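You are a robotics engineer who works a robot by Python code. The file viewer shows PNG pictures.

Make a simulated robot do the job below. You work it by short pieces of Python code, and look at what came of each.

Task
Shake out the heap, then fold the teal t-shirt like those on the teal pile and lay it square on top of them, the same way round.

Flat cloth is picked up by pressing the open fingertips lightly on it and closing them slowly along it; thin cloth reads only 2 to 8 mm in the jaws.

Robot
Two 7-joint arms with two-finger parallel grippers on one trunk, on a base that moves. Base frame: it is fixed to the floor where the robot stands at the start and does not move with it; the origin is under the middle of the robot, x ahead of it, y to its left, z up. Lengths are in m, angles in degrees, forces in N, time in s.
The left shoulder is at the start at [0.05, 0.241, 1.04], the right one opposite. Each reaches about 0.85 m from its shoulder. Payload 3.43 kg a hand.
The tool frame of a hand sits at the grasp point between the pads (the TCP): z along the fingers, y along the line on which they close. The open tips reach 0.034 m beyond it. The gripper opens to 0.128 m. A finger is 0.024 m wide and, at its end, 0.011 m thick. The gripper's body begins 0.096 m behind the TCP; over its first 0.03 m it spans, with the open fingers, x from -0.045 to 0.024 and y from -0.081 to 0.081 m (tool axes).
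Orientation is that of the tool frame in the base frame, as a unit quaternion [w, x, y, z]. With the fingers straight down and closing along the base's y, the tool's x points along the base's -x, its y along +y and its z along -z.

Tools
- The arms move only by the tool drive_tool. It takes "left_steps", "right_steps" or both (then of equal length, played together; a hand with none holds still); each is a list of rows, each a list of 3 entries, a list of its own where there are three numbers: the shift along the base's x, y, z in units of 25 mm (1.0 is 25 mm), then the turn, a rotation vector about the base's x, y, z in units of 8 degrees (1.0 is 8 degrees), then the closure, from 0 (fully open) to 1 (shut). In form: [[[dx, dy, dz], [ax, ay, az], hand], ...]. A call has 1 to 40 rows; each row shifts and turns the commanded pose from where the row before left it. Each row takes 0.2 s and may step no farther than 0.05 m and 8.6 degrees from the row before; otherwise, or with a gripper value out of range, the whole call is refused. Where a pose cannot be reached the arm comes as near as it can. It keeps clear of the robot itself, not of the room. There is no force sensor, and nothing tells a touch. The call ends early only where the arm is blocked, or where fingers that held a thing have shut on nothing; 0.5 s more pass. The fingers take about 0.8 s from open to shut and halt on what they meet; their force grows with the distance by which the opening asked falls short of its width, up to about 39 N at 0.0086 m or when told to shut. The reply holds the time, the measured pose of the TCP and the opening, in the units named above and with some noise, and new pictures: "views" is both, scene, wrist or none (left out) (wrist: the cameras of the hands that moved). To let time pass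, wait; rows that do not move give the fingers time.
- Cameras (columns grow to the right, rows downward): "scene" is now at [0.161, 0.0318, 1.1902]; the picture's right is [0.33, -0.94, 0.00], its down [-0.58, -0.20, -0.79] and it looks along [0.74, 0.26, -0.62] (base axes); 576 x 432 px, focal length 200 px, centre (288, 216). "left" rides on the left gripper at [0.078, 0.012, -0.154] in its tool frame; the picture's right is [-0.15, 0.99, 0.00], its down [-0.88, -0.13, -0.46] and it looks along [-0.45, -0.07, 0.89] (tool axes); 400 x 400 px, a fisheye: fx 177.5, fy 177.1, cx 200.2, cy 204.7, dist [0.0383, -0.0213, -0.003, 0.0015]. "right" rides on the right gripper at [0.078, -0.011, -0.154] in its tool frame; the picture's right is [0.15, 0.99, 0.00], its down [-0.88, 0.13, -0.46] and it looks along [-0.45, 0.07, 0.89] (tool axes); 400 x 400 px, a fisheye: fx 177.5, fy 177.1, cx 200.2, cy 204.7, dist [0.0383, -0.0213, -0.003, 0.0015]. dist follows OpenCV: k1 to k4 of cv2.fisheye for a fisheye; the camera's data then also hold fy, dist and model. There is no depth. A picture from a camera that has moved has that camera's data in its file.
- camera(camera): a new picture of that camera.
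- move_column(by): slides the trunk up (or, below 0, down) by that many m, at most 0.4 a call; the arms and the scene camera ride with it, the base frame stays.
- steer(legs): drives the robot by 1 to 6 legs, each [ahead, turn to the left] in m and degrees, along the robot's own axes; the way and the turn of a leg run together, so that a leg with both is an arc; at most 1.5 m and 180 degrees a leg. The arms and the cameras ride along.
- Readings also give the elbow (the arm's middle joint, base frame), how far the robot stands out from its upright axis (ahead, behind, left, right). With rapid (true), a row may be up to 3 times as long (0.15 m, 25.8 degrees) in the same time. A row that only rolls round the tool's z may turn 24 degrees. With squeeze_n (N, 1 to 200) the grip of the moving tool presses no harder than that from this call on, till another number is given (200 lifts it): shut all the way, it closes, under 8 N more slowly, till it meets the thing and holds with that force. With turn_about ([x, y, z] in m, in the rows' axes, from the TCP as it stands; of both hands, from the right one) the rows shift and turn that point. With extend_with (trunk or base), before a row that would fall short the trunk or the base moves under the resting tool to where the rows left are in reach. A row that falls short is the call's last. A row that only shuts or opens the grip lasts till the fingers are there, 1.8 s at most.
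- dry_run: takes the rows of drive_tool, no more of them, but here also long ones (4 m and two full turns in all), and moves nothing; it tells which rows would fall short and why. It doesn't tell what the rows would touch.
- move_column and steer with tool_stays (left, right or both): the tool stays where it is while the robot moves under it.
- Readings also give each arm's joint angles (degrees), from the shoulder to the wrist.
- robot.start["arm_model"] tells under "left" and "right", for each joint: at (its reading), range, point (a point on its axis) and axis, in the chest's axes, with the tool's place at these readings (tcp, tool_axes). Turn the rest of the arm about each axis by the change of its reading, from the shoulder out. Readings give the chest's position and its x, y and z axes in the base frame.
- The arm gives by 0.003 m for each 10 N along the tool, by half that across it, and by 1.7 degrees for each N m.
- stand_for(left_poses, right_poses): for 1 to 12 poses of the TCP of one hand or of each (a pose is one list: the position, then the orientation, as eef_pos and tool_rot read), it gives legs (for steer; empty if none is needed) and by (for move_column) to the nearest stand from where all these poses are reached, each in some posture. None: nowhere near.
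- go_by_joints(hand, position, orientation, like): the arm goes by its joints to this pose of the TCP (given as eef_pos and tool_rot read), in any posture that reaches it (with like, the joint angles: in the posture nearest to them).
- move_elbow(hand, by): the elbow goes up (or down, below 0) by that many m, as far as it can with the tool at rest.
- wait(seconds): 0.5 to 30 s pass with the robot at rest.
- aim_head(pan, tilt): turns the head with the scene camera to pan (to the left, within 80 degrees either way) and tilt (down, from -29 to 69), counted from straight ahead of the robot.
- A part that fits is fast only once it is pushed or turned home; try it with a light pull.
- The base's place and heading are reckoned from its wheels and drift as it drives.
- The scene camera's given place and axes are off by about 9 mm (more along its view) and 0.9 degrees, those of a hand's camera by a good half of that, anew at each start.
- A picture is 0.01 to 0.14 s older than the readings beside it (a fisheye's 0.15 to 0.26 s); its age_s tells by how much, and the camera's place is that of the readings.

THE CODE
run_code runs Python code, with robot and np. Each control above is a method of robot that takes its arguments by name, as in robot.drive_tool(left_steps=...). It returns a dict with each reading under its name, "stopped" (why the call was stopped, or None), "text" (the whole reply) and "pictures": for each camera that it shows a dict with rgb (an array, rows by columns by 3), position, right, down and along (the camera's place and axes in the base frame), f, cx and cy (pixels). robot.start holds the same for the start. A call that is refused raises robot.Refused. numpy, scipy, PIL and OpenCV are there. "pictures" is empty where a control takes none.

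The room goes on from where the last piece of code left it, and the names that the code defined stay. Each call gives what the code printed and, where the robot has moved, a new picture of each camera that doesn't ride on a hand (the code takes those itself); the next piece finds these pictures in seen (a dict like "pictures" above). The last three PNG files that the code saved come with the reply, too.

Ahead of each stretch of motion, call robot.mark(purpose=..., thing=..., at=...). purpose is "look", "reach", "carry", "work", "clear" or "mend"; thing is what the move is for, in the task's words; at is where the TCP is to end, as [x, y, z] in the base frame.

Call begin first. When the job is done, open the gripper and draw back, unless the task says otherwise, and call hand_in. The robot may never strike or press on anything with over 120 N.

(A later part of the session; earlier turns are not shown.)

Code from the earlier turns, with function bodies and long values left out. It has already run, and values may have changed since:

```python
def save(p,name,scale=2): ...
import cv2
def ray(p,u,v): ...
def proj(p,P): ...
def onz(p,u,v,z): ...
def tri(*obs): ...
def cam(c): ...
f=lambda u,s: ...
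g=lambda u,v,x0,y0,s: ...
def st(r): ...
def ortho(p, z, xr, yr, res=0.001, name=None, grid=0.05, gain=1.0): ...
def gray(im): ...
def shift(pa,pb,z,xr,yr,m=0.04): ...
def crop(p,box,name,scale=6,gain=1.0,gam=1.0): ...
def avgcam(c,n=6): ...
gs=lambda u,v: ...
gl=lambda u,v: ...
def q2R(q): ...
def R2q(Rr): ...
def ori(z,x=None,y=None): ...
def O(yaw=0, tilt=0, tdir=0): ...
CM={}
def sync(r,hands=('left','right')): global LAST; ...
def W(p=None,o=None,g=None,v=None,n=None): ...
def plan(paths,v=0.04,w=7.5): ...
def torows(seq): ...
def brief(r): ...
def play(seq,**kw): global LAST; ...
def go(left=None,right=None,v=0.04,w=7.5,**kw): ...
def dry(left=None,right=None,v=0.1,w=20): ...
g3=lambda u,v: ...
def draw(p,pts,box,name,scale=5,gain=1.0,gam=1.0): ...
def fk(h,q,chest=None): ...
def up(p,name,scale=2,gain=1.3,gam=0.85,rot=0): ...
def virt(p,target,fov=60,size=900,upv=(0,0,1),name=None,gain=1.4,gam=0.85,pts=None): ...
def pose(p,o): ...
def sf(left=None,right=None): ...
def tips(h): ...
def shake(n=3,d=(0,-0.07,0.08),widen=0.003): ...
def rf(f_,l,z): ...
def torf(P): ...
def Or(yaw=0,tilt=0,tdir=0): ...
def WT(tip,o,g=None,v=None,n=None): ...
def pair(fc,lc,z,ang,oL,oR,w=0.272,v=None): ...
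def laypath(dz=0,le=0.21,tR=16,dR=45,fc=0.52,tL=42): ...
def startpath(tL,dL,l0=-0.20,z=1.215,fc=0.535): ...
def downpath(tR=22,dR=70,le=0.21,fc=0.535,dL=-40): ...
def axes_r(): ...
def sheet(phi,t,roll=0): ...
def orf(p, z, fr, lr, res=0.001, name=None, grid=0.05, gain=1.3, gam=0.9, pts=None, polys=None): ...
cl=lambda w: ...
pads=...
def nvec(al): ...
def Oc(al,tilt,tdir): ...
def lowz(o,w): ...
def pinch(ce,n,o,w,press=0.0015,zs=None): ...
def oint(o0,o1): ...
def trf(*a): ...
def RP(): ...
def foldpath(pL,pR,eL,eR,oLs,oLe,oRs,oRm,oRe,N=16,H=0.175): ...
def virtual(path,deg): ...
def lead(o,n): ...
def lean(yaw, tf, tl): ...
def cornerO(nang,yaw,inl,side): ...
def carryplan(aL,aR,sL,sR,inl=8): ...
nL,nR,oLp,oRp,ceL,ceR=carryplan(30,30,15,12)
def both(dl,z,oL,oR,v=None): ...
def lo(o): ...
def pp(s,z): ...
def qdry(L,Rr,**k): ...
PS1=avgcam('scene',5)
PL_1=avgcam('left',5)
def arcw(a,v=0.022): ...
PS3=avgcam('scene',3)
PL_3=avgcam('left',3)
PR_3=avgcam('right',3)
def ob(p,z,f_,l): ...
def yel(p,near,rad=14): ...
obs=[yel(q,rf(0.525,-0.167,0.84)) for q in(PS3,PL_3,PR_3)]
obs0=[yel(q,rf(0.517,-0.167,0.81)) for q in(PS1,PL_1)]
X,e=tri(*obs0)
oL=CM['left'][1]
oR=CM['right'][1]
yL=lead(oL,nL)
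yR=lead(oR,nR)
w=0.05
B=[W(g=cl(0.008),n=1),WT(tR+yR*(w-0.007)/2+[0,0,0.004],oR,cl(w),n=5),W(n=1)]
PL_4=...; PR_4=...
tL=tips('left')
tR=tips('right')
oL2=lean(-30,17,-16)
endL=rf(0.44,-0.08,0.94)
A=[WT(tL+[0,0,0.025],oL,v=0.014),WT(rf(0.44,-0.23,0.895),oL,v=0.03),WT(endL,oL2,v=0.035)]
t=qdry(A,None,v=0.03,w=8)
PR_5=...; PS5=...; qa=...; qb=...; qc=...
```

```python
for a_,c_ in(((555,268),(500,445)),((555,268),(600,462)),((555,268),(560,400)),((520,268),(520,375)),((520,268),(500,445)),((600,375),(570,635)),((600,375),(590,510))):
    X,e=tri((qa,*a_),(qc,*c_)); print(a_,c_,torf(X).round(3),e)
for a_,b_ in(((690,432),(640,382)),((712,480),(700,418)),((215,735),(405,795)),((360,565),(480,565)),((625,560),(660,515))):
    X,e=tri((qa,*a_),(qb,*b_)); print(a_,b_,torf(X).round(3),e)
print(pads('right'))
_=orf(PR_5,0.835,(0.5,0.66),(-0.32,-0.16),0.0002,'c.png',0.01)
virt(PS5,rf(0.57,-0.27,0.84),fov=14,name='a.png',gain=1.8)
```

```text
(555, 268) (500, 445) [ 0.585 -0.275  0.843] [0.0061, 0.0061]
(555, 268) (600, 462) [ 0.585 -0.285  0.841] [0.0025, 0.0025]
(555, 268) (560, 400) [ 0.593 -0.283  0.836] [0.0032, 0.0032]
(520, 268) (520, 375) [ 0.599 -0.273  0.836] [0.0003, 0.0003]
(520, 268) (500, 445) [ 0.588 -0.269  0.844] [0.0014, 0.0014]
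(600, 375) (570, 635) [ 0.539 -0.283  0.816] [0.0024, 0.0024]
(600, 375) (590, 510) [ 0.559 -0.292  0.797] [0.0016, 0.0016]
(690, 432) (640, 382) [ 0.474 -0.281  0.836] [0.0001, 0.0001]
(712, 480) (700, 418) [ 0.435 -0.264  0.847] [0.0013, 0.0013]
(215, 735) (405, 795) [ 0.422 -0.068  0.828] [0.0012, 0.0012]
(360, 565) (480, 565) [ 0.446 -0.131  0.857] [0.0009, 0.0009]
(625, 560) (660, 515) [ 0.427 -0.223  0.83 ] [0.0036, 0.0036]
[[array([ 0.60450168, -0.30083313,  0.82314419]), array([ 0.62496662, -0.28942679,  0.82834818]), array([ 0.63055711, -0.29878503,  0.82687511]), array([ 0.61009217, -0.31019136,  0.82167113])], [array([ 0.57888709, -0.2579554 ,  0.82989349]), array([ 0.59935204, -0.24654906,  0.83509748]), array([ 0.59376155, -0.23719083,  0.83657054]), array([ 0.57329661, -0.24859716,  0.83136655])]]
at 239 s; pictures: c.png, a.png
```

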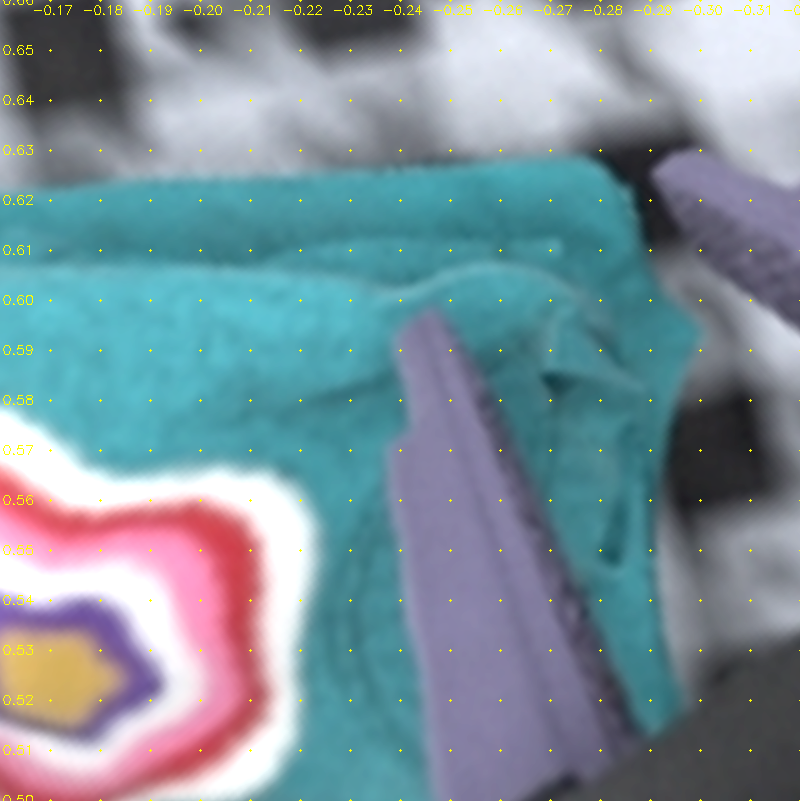

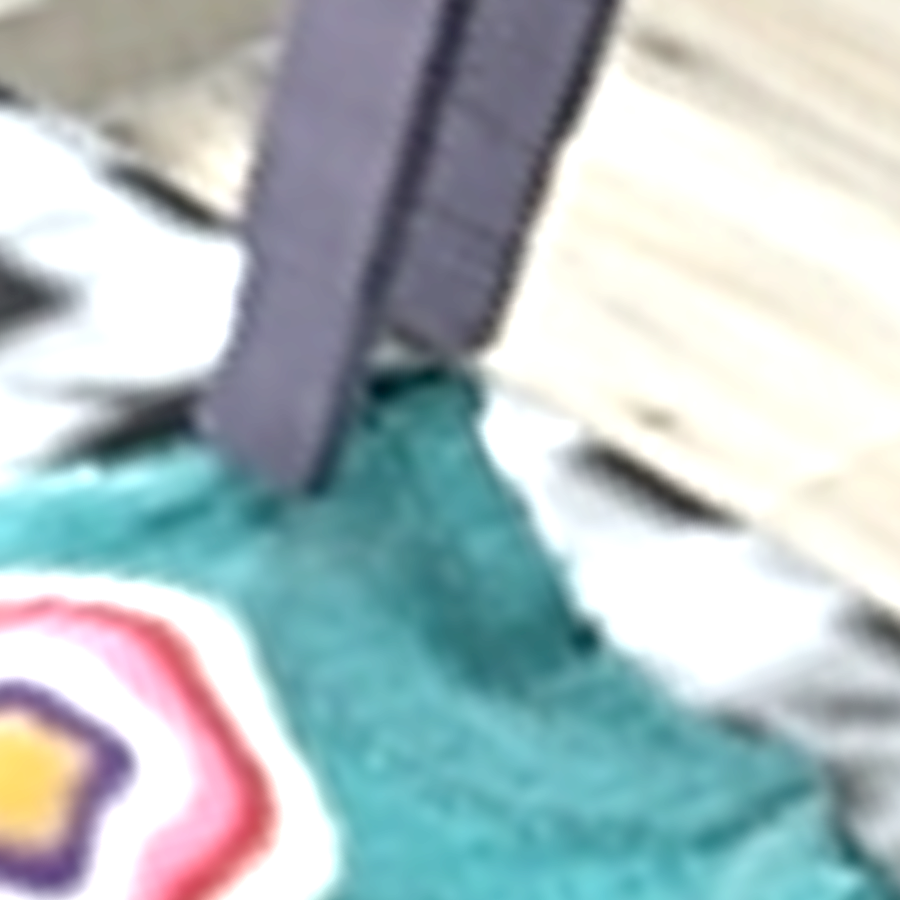

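```python
tR=tips('right'); oR=CM['right'][1]; F,Lv,Z=axes_r()
def d(df,dl,dz): return tR+df*F+dl*Lv+dz*Z
robot.mark(purpose='work',thing="teal t-shirt's far shoulder, smoothed flat",at=(d(-0.002,-0.036,-0.005)-oR.apply([0,0,0.034])).round(3).tolist())
B=[WT(d(-0.002,-0.008,0.005),oR,v=0.008),WT(d(-0.002,-0.026,0.004),oR,v=0.008),WT(d(-0.002,-0.035,-0.005),oR,v=0.006),W(n=1)]
B2=[WT(d(-0.002,-0.038,0.02),oR,v=0.013),WT(d(-0.01,-0.05,0.07),oR,v=0.03)]
t=qdry(None,B+B2,v=0.03,w=8); print(t)
if 'every row' in t:
    r=go(right=B)
    robot.mark(purpose='clear',thing='teal t-shirt on the pile',at=B2[-1]['p'].round(3).tolist())
    r=go(right=B2)
    PS6=avgcam('scene',4); PL_6=avgcam('left',4); PR_6=avgcam('right',4)
    qa=virt(PS6,rf(0.52,-0.2,0.82),fov=35,name='a.png')
    _=orf(PR_6,0.835,(0.38,0.68),(-0.34,-0.02),0.0004,'b.png',0.02)
    qc=virt(PR_6,rf(0.58,-0.26,0.82),fov=40,upv=axes_r()[0],name='c.png')
```

```text
every row is in reach
left [0.752, 0.164, 0.9712] err [-0.0003 -0.0003 -0.    ] 0.1 grip 0.0501 J [102.5, 23.4, -82.9, 109.6, 86.3, -83.3, 66.6] elb [1.114, 0.121, 1.144]
right [0.4722, 0.0675, 0.8575] err [-0.0001 -0.0001  0.0005] 0.1 grip 0.0504 J [89.1, 26.9, -85.9, 47.6, -81.7, 82.7, -18.9] elb [0.465, 0.407, 1.076]
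t 241.2 stopped None chest [0.9326, 0.5673, 1.0788] [0.9308, 0.5665, -113.8] {"right joints allow a turn about the tool's z of": [190.0, -150.0]}
left [0.7519, 0.164, 0.9711] err [-0.0004 -0.0003 -0.0001] 0.1 grip 0.0501 J [102.5, 23.4, -82.9, 109.6, 86.3, -83.3, 66.6] elb [1.114, 0.121, 1.144]
right [0.4593, 0.0791, 0.9323] err [-0.0006 -0.0001  0.0003] 0.1 grip 0.0504 J [96.0, 28.1, -84.4, 46.7, -80.4, 90.6, -19.1] elb [0.461, 0.413, 1.11]
t 242.6 stopped None chest [0.9325, 0.5673, 1.0788] [0.9308, 0.5665, -113.8] {"right joints allow a turn about the tool's z of": [190.0, -150.0]}
at 243 s; pictures: scene, a.png, b.png, c.png
```

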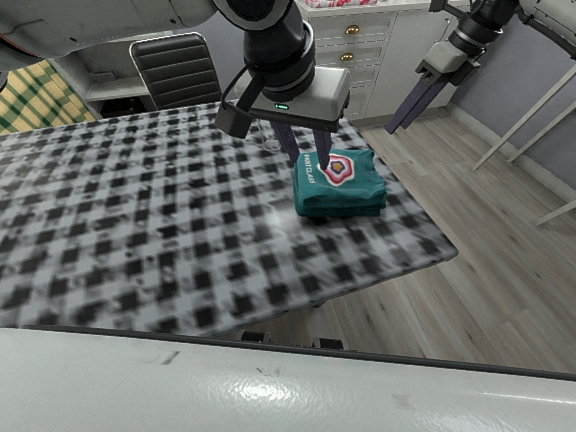

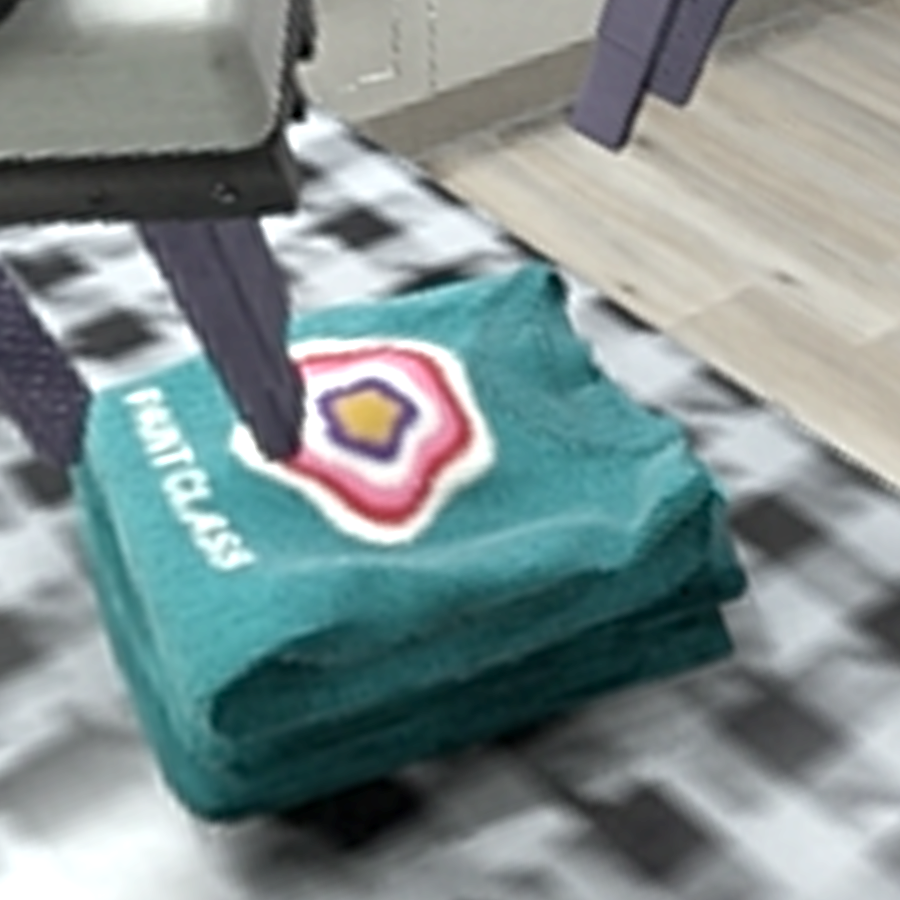

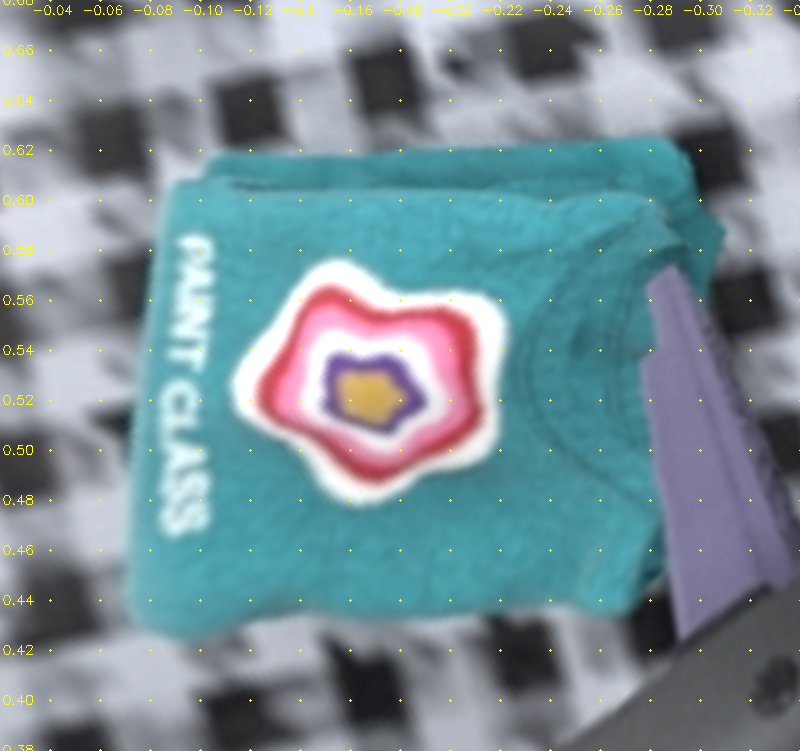

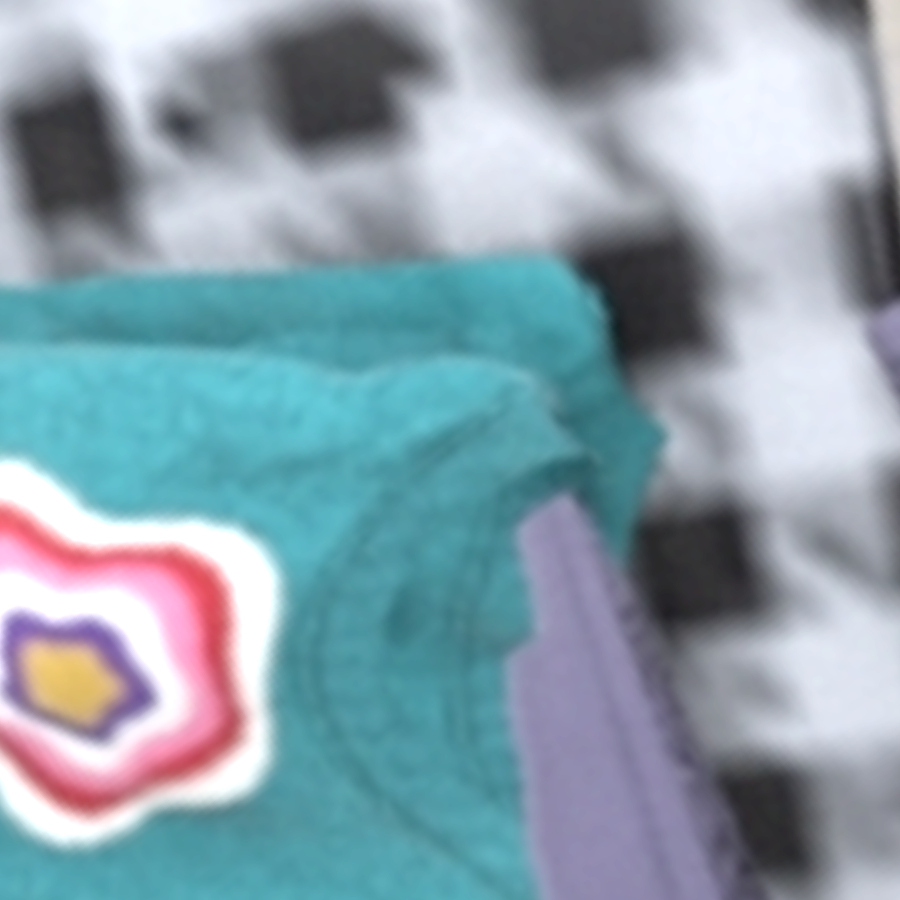

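```python
views={'L3':PL_3,'L4':PL_4,'L6':PL_6,'S6':PS6,'R6':PR_6,'R4':PR_4}
for k,q in views.items(): print(k,torf(q['position']).round(3))
q4=virt(PL_4,rf(0.46,-0.16,0.825),fov=75,name='a.png',gain=1.7)
q6=virt(PL_6,rf(0.46,-0.16,0.825),fov=50,name='b.png',gain=1.7)
qs=virt(PS6,rf(0.46,-0.16,0.825),fov=28,name='c.png',gain=2.0)
```

```text
L3 [ 0.343 -0.169  0.976]
L4 [ 0.332 -0.188  0.978]
L6 [0.329 0.016 1.081]
S6 [ 0.141 -0.017  1.201]
R6 [ 0.63  -0.319  1.098]
R4 [ 0.64  -0.268  1.028]
at 243 s; pictures: a.png, b.png, c.png
```

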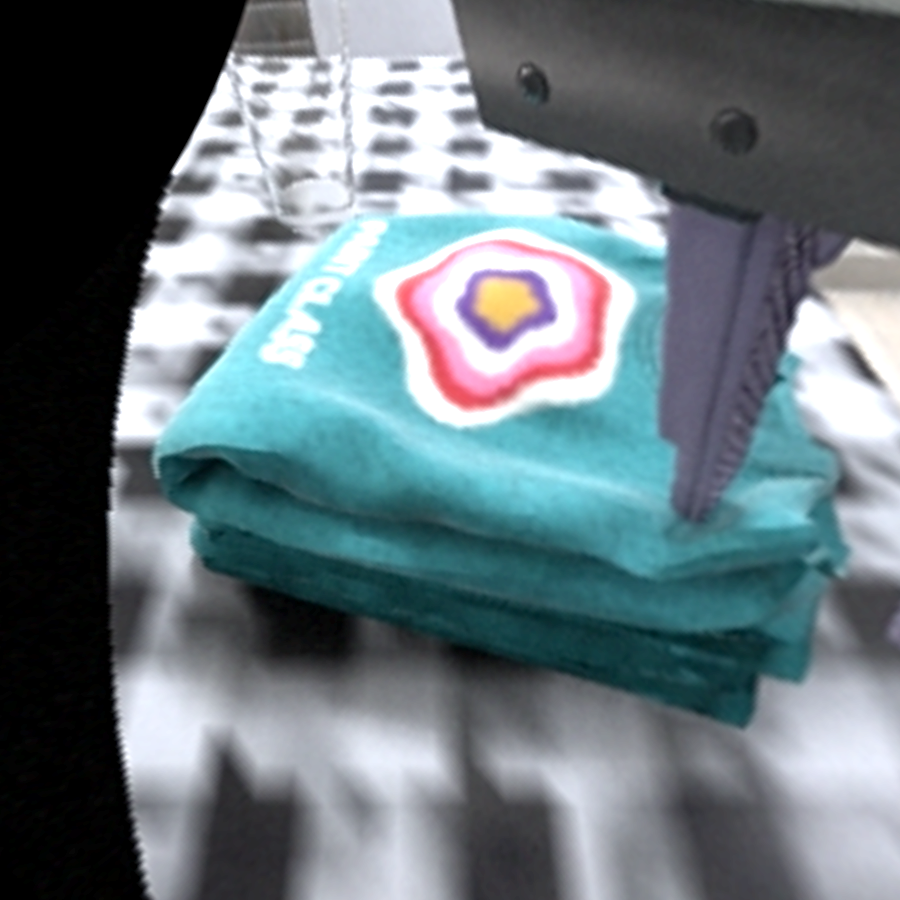

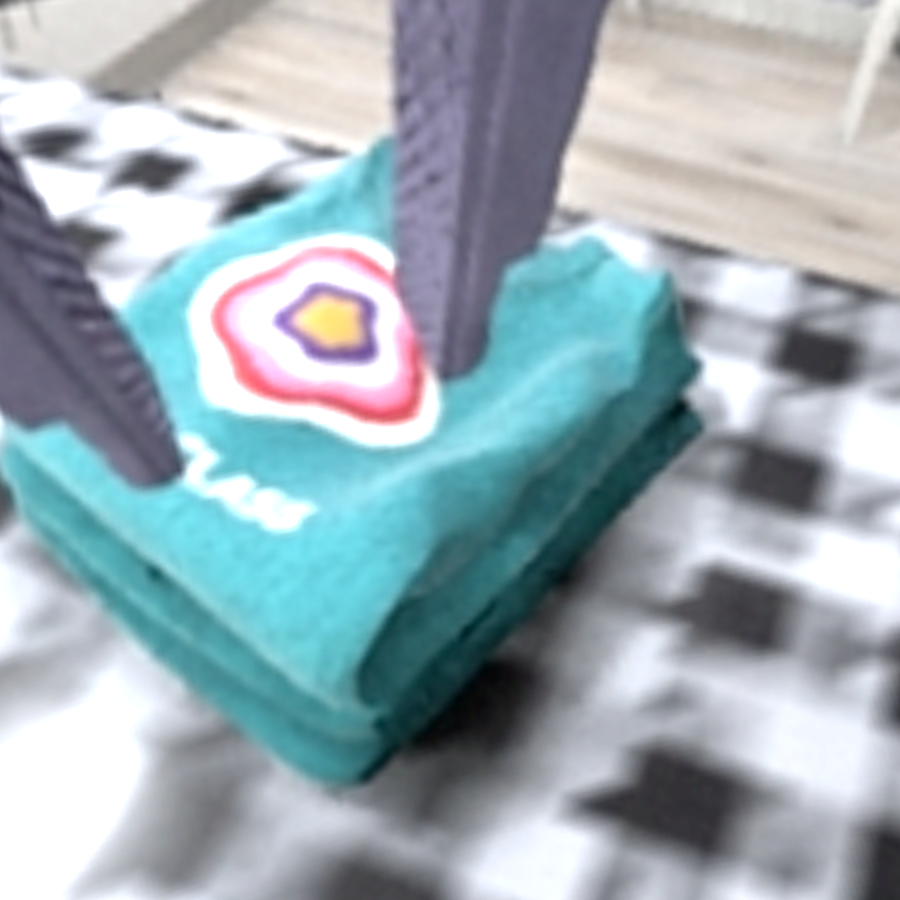

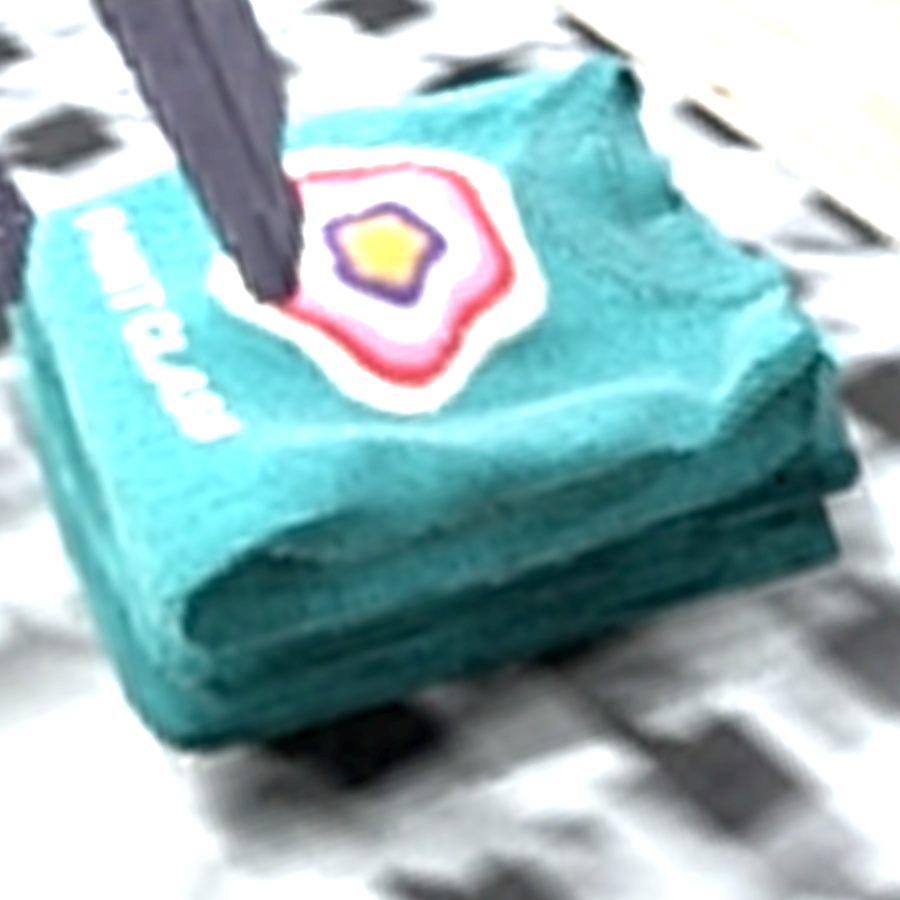

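```python
for nm,obs in (('near loop peak',((q4,205,447),(qs,290,527),(q6,430,545))),
               ('near fold corner',((q4,162,470),(qs,185,615),(q6,358,675))),
               ('ridge',((q4,400,425),(qs,410,440),(q6,445,455))),
               ('pile near shoulder',((q4,805,678),(qs,858,478),(q6,700,370))),
               ('pile bottom corner',((q4,748,725),(qs,838,553),(q6,703,425))),
               ('near shoulder',((qs,828,355),(q6,668,272))),
               ('near neck tip',((qs,785,270),(q6,600,240)))):
    X,e=tri(*obs); print(nm,torf(X).round(3),e)
# print features: heights across the top face
def blob(p,P,test,rad):
    u,v=proj(p,P); im=p['rgb'].astype(int); Y,X=np.mgrid[:im.shape[0],:im.shape[1]]
    m=test(im)&((X-u)**2+(Y-v)**2<rad**2); return (p,X[m].mean(),Y[m].mean())
X,e=tri(*[yel(q,rf(0.527,-0.171,0.84)) for q in(PS6,PL_6,PR_6,PL_4)]); print('flower',torf(X).round(3),e)
# plane sweep between a near and a far view
def sweep(pa,pb,zs,fr,lr,res=0.001,win=21):
    sc=[]
    for z in zs:
        a=cv2.cvtColor(orf(pa,z,fr,lr,res),cv2.COLOR_RGB2GRAY).astype(np.float32); b=cv2.cvtColor(orf(pb,z,fr,lr,res),cv2.COLOR_RGB2GRAY).astype(np.float32)
        bl=lambda x:cv2.blur(x,(win,win)); a-=cv2.GaussianBlur(a,(0,0),5); b-=cv2.GaussianBlur(b,(0,0),5)
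        sc.append(bl(a*b)/np.sqrt(bl(a*a)*bl(b*b)+1e-3))
    sc=np.array(sc); return zs[sc.argmax(0)],sc.max(0)
zs=np.arange(0.81,0.87,0.002); H,S=sweep(PL_4,PR_6,zs,(0.43,0.61),(-0.29,-0.07))
for i in range(10,180,16): print('%.3f'%(0.61-i*0.001),' '.join(('%.3f'%H[i,j] if S[i,j]>0.6 else '  .  ') for j in range(10,220,16)))
# pile outline (before) over the present top view
pile=[(0.61,-0.065),(0.424,-0.059),(0.421,-0.273),(0.465,-0.292),(0.52,-0.282),(0.572,-0.291),(0.617,-0.268)]
_=orf(PR_6,0.832,(0.38,0.68),(-0.34,-0.02),0.0004,'b.png',0.02,polys=[pile])
up(PS6,'s.png')
```

```text
near loop peak [ 0.422 -0.101  0.86 ] [0.0038, 0.0018, 0.0039]
near fold corner [ 0.428 -0.072  0.831] [0.0012, 0.0017, 0.0005]
ridge [ 0.452 -0.145  0.843] [0.0004, 0.0009, 0.0008]
pile near shoulder [ 0.417 -0.276  0.8  ] [0.0027, 0.0029, 0.0021]
pile bottom corner [ 0.407 -0.266  0.782] [0.0026, 0.0029, 0.0019]
near shoulder [ 0.435 -0.267  0.844] [0.0017, 0.0017]
near neck tip [ 0.47  -0.274  0.842] [0.0009, 0.0009]
flower [ 0.525 -0.17   0.843] [0.0032, 0.0019, 0.0026, 0.0025]
0.600   .     .     .     .     .   0.814 0.866 0.836   .     .     .     .     .     .  
0.584   .     .     .     .   0.842   .   0.844 0.854   .     .     .     .     .     .  
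0.568   .     .     .   0.842 0.842 0.844 0.846   .     .     .     .     .     .     .  
0.552   .   0.846   .   0.844 0.844 0.846 0.846   .     .     .   0.846   .     .   0.862
0.536   .     .     .   0.844   .     .     .   0.840 0.828 0.820 0.848   .     .   0.828
0.520 0.844   .   0.838 0.838 0.836 0.836   .     .   0.826 0.822   .     .     .     .  
0.504 0.830 0.868   .     .     .   0.844 0.810 0.832   .     .     .     .     .     .  
0.488   .     .   0.832 0.828 0.826 0.824   .     .   0.830   .     .     .     .     .  
0.472   .     .     .   0.810 0.826 0.824 0.826 0.826   .     .     .     .     .   0.836
0.456   .     .     .     .     .     .     .     .     .     .     .     .     .   0.824
0.440   .     .     .     .     .     .     .   0.848 0.846   .     .     .     .     .
at 243 s; pictures: b.png, s.png
```

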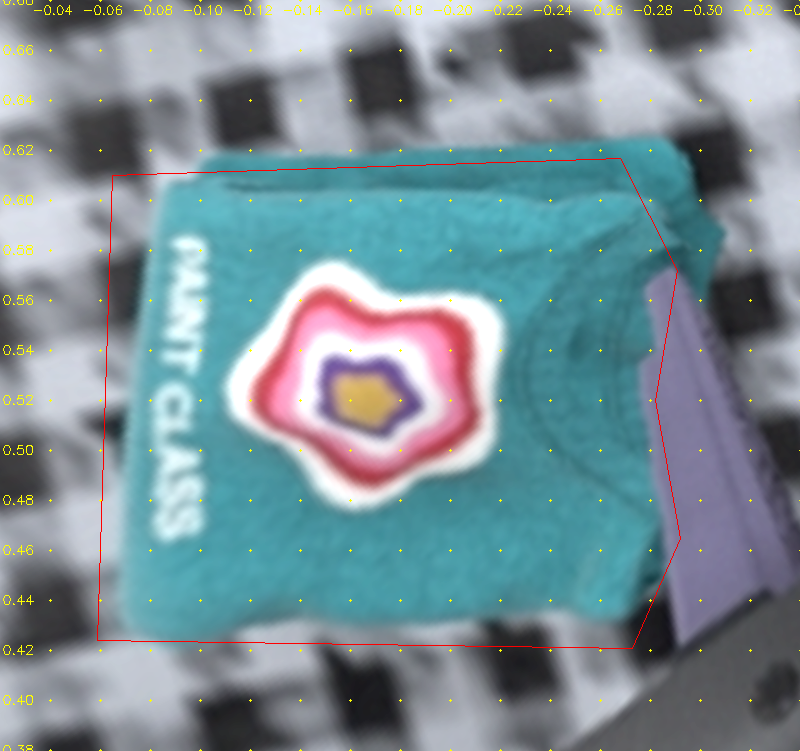

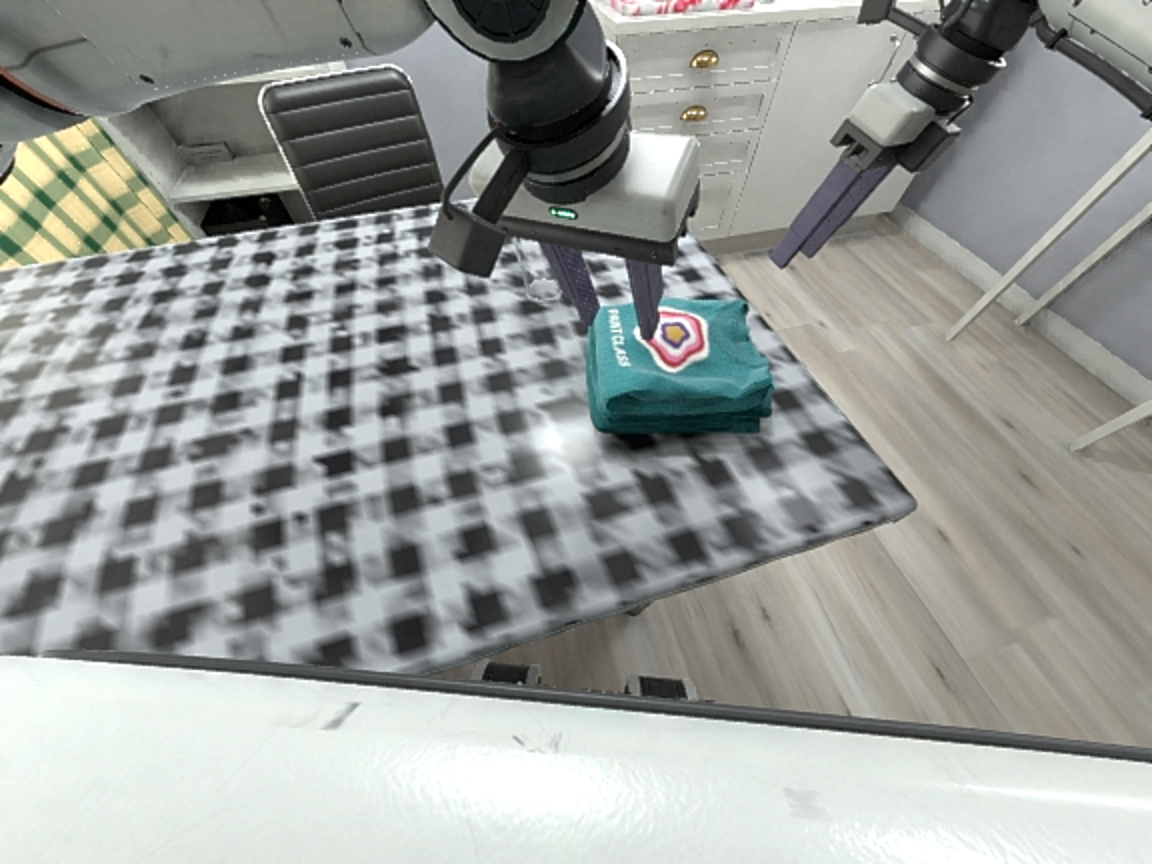

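```python
oL3=lean(-30,17,-12); oR3=lean(-140,10,13)
A=[WT(rf(0.41,0.07,1.0),oL3,0.,v=0.03)]; B=[WT(rf(0.47,-0.39,0.99),oR3,0.,v=0.03)]
t=qdry(A,B,v=0.03,w=8); print(t)
if 'every row' in t:
    robot.mark(purpose='clear',thing='teal pile with the folded t-shirt',at=A[0]['p'].round(3).tolist())
    r=go(left=A,right=B)
    PS7=avgcam('scene',5); up(PS7,'s.png')
    virt(PS7,rf(0.52,-0.17,0.81),fov=38,name='a.png')
    _=orf(PS7,0.835,(0.35,0.72),(-0.36,0.04),0.0005,'b.png',0.02,polys=[pile])
    print(torf(tri(yel(PS7,rf(0.527,-0.171,0.84)),yel(PR_6,rf(0.527,-0.171,0.84)))[0]))
```

```text
every row is in reach
left [0.9026, 0.1556, 1.0314] err [-0.0002  0.0004 -0.0004] 0.2 grip 0.128 J [109.1, 47.4, -74.1, 123.9, 101.4, -94.2, 58.4] elb [1.246, 0.146, 1.158]
right [0.4271, 0.2157, 1.0227] err [-0.0007 -0.0001  0.0001] 0.1 grip 0.1277 J [103.6, 54.9, -78.7, 79.5, -76.4, 99.6, -19.8] elb [0.394, 0.544, 1.129]
t 244.2 stopped None chest [0.9324, 0.5671, 1.0793] [0.9308, 0.5665, -113.8] {"left joints allow a turn about the tool's z of": [230.0, -110.0], "right joints allow a turn about the tool's z of": [190.0, -150.0]}
[ 0.5262895  -0.17045669  0.84351714]
at 244 s; pictures: scene, s.png, a.png, b.png
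```

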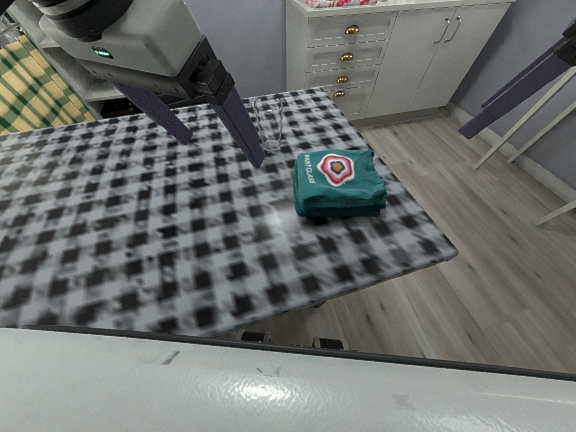

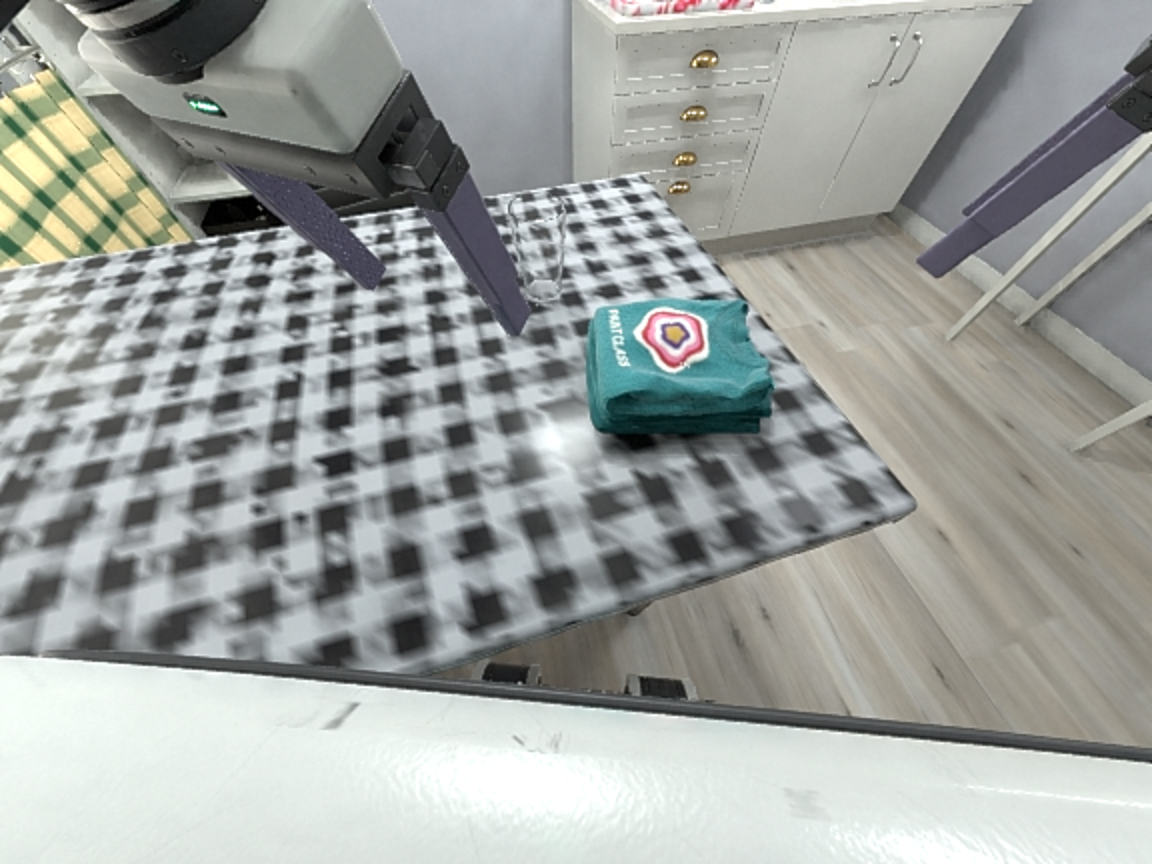

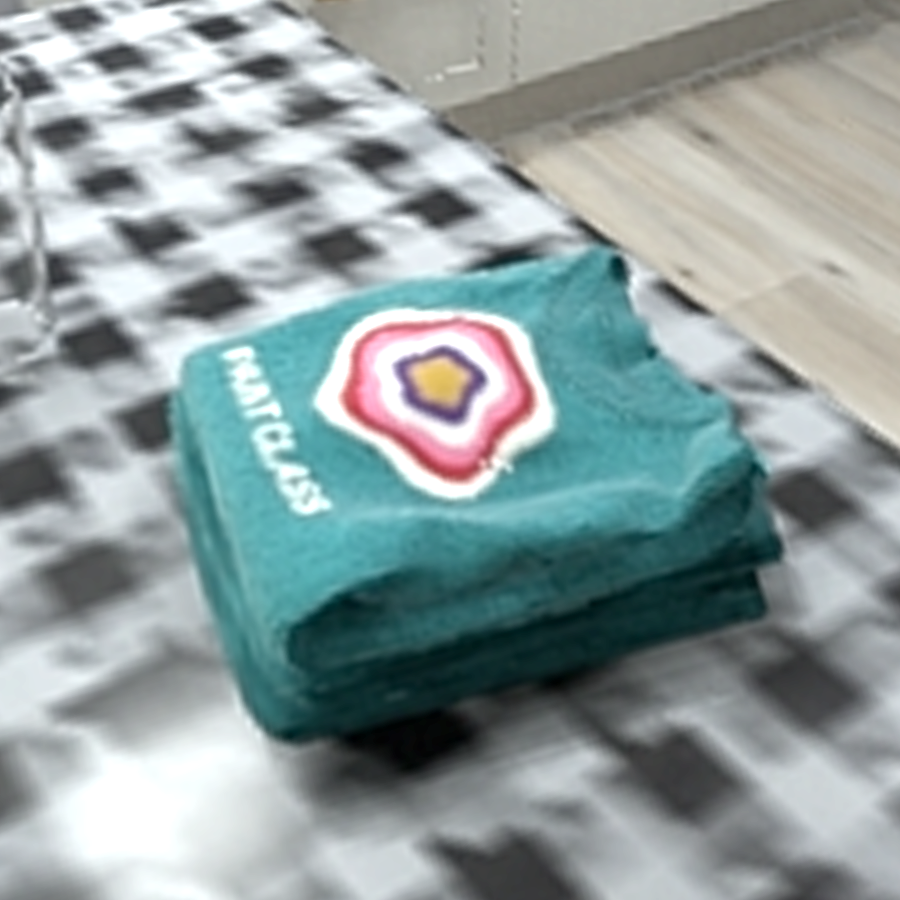

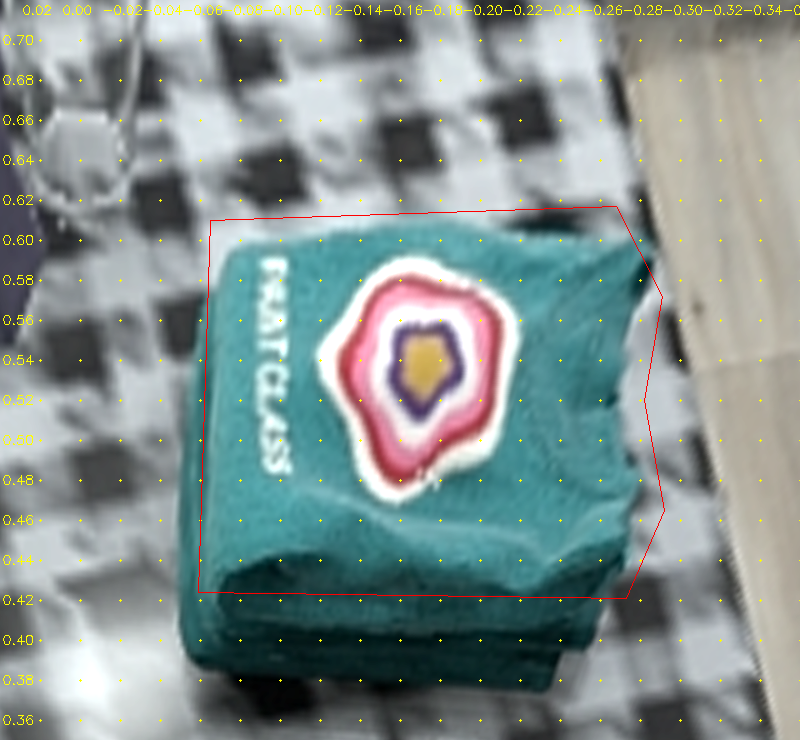

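Request:
hand_in()

```text
Handed in.
```

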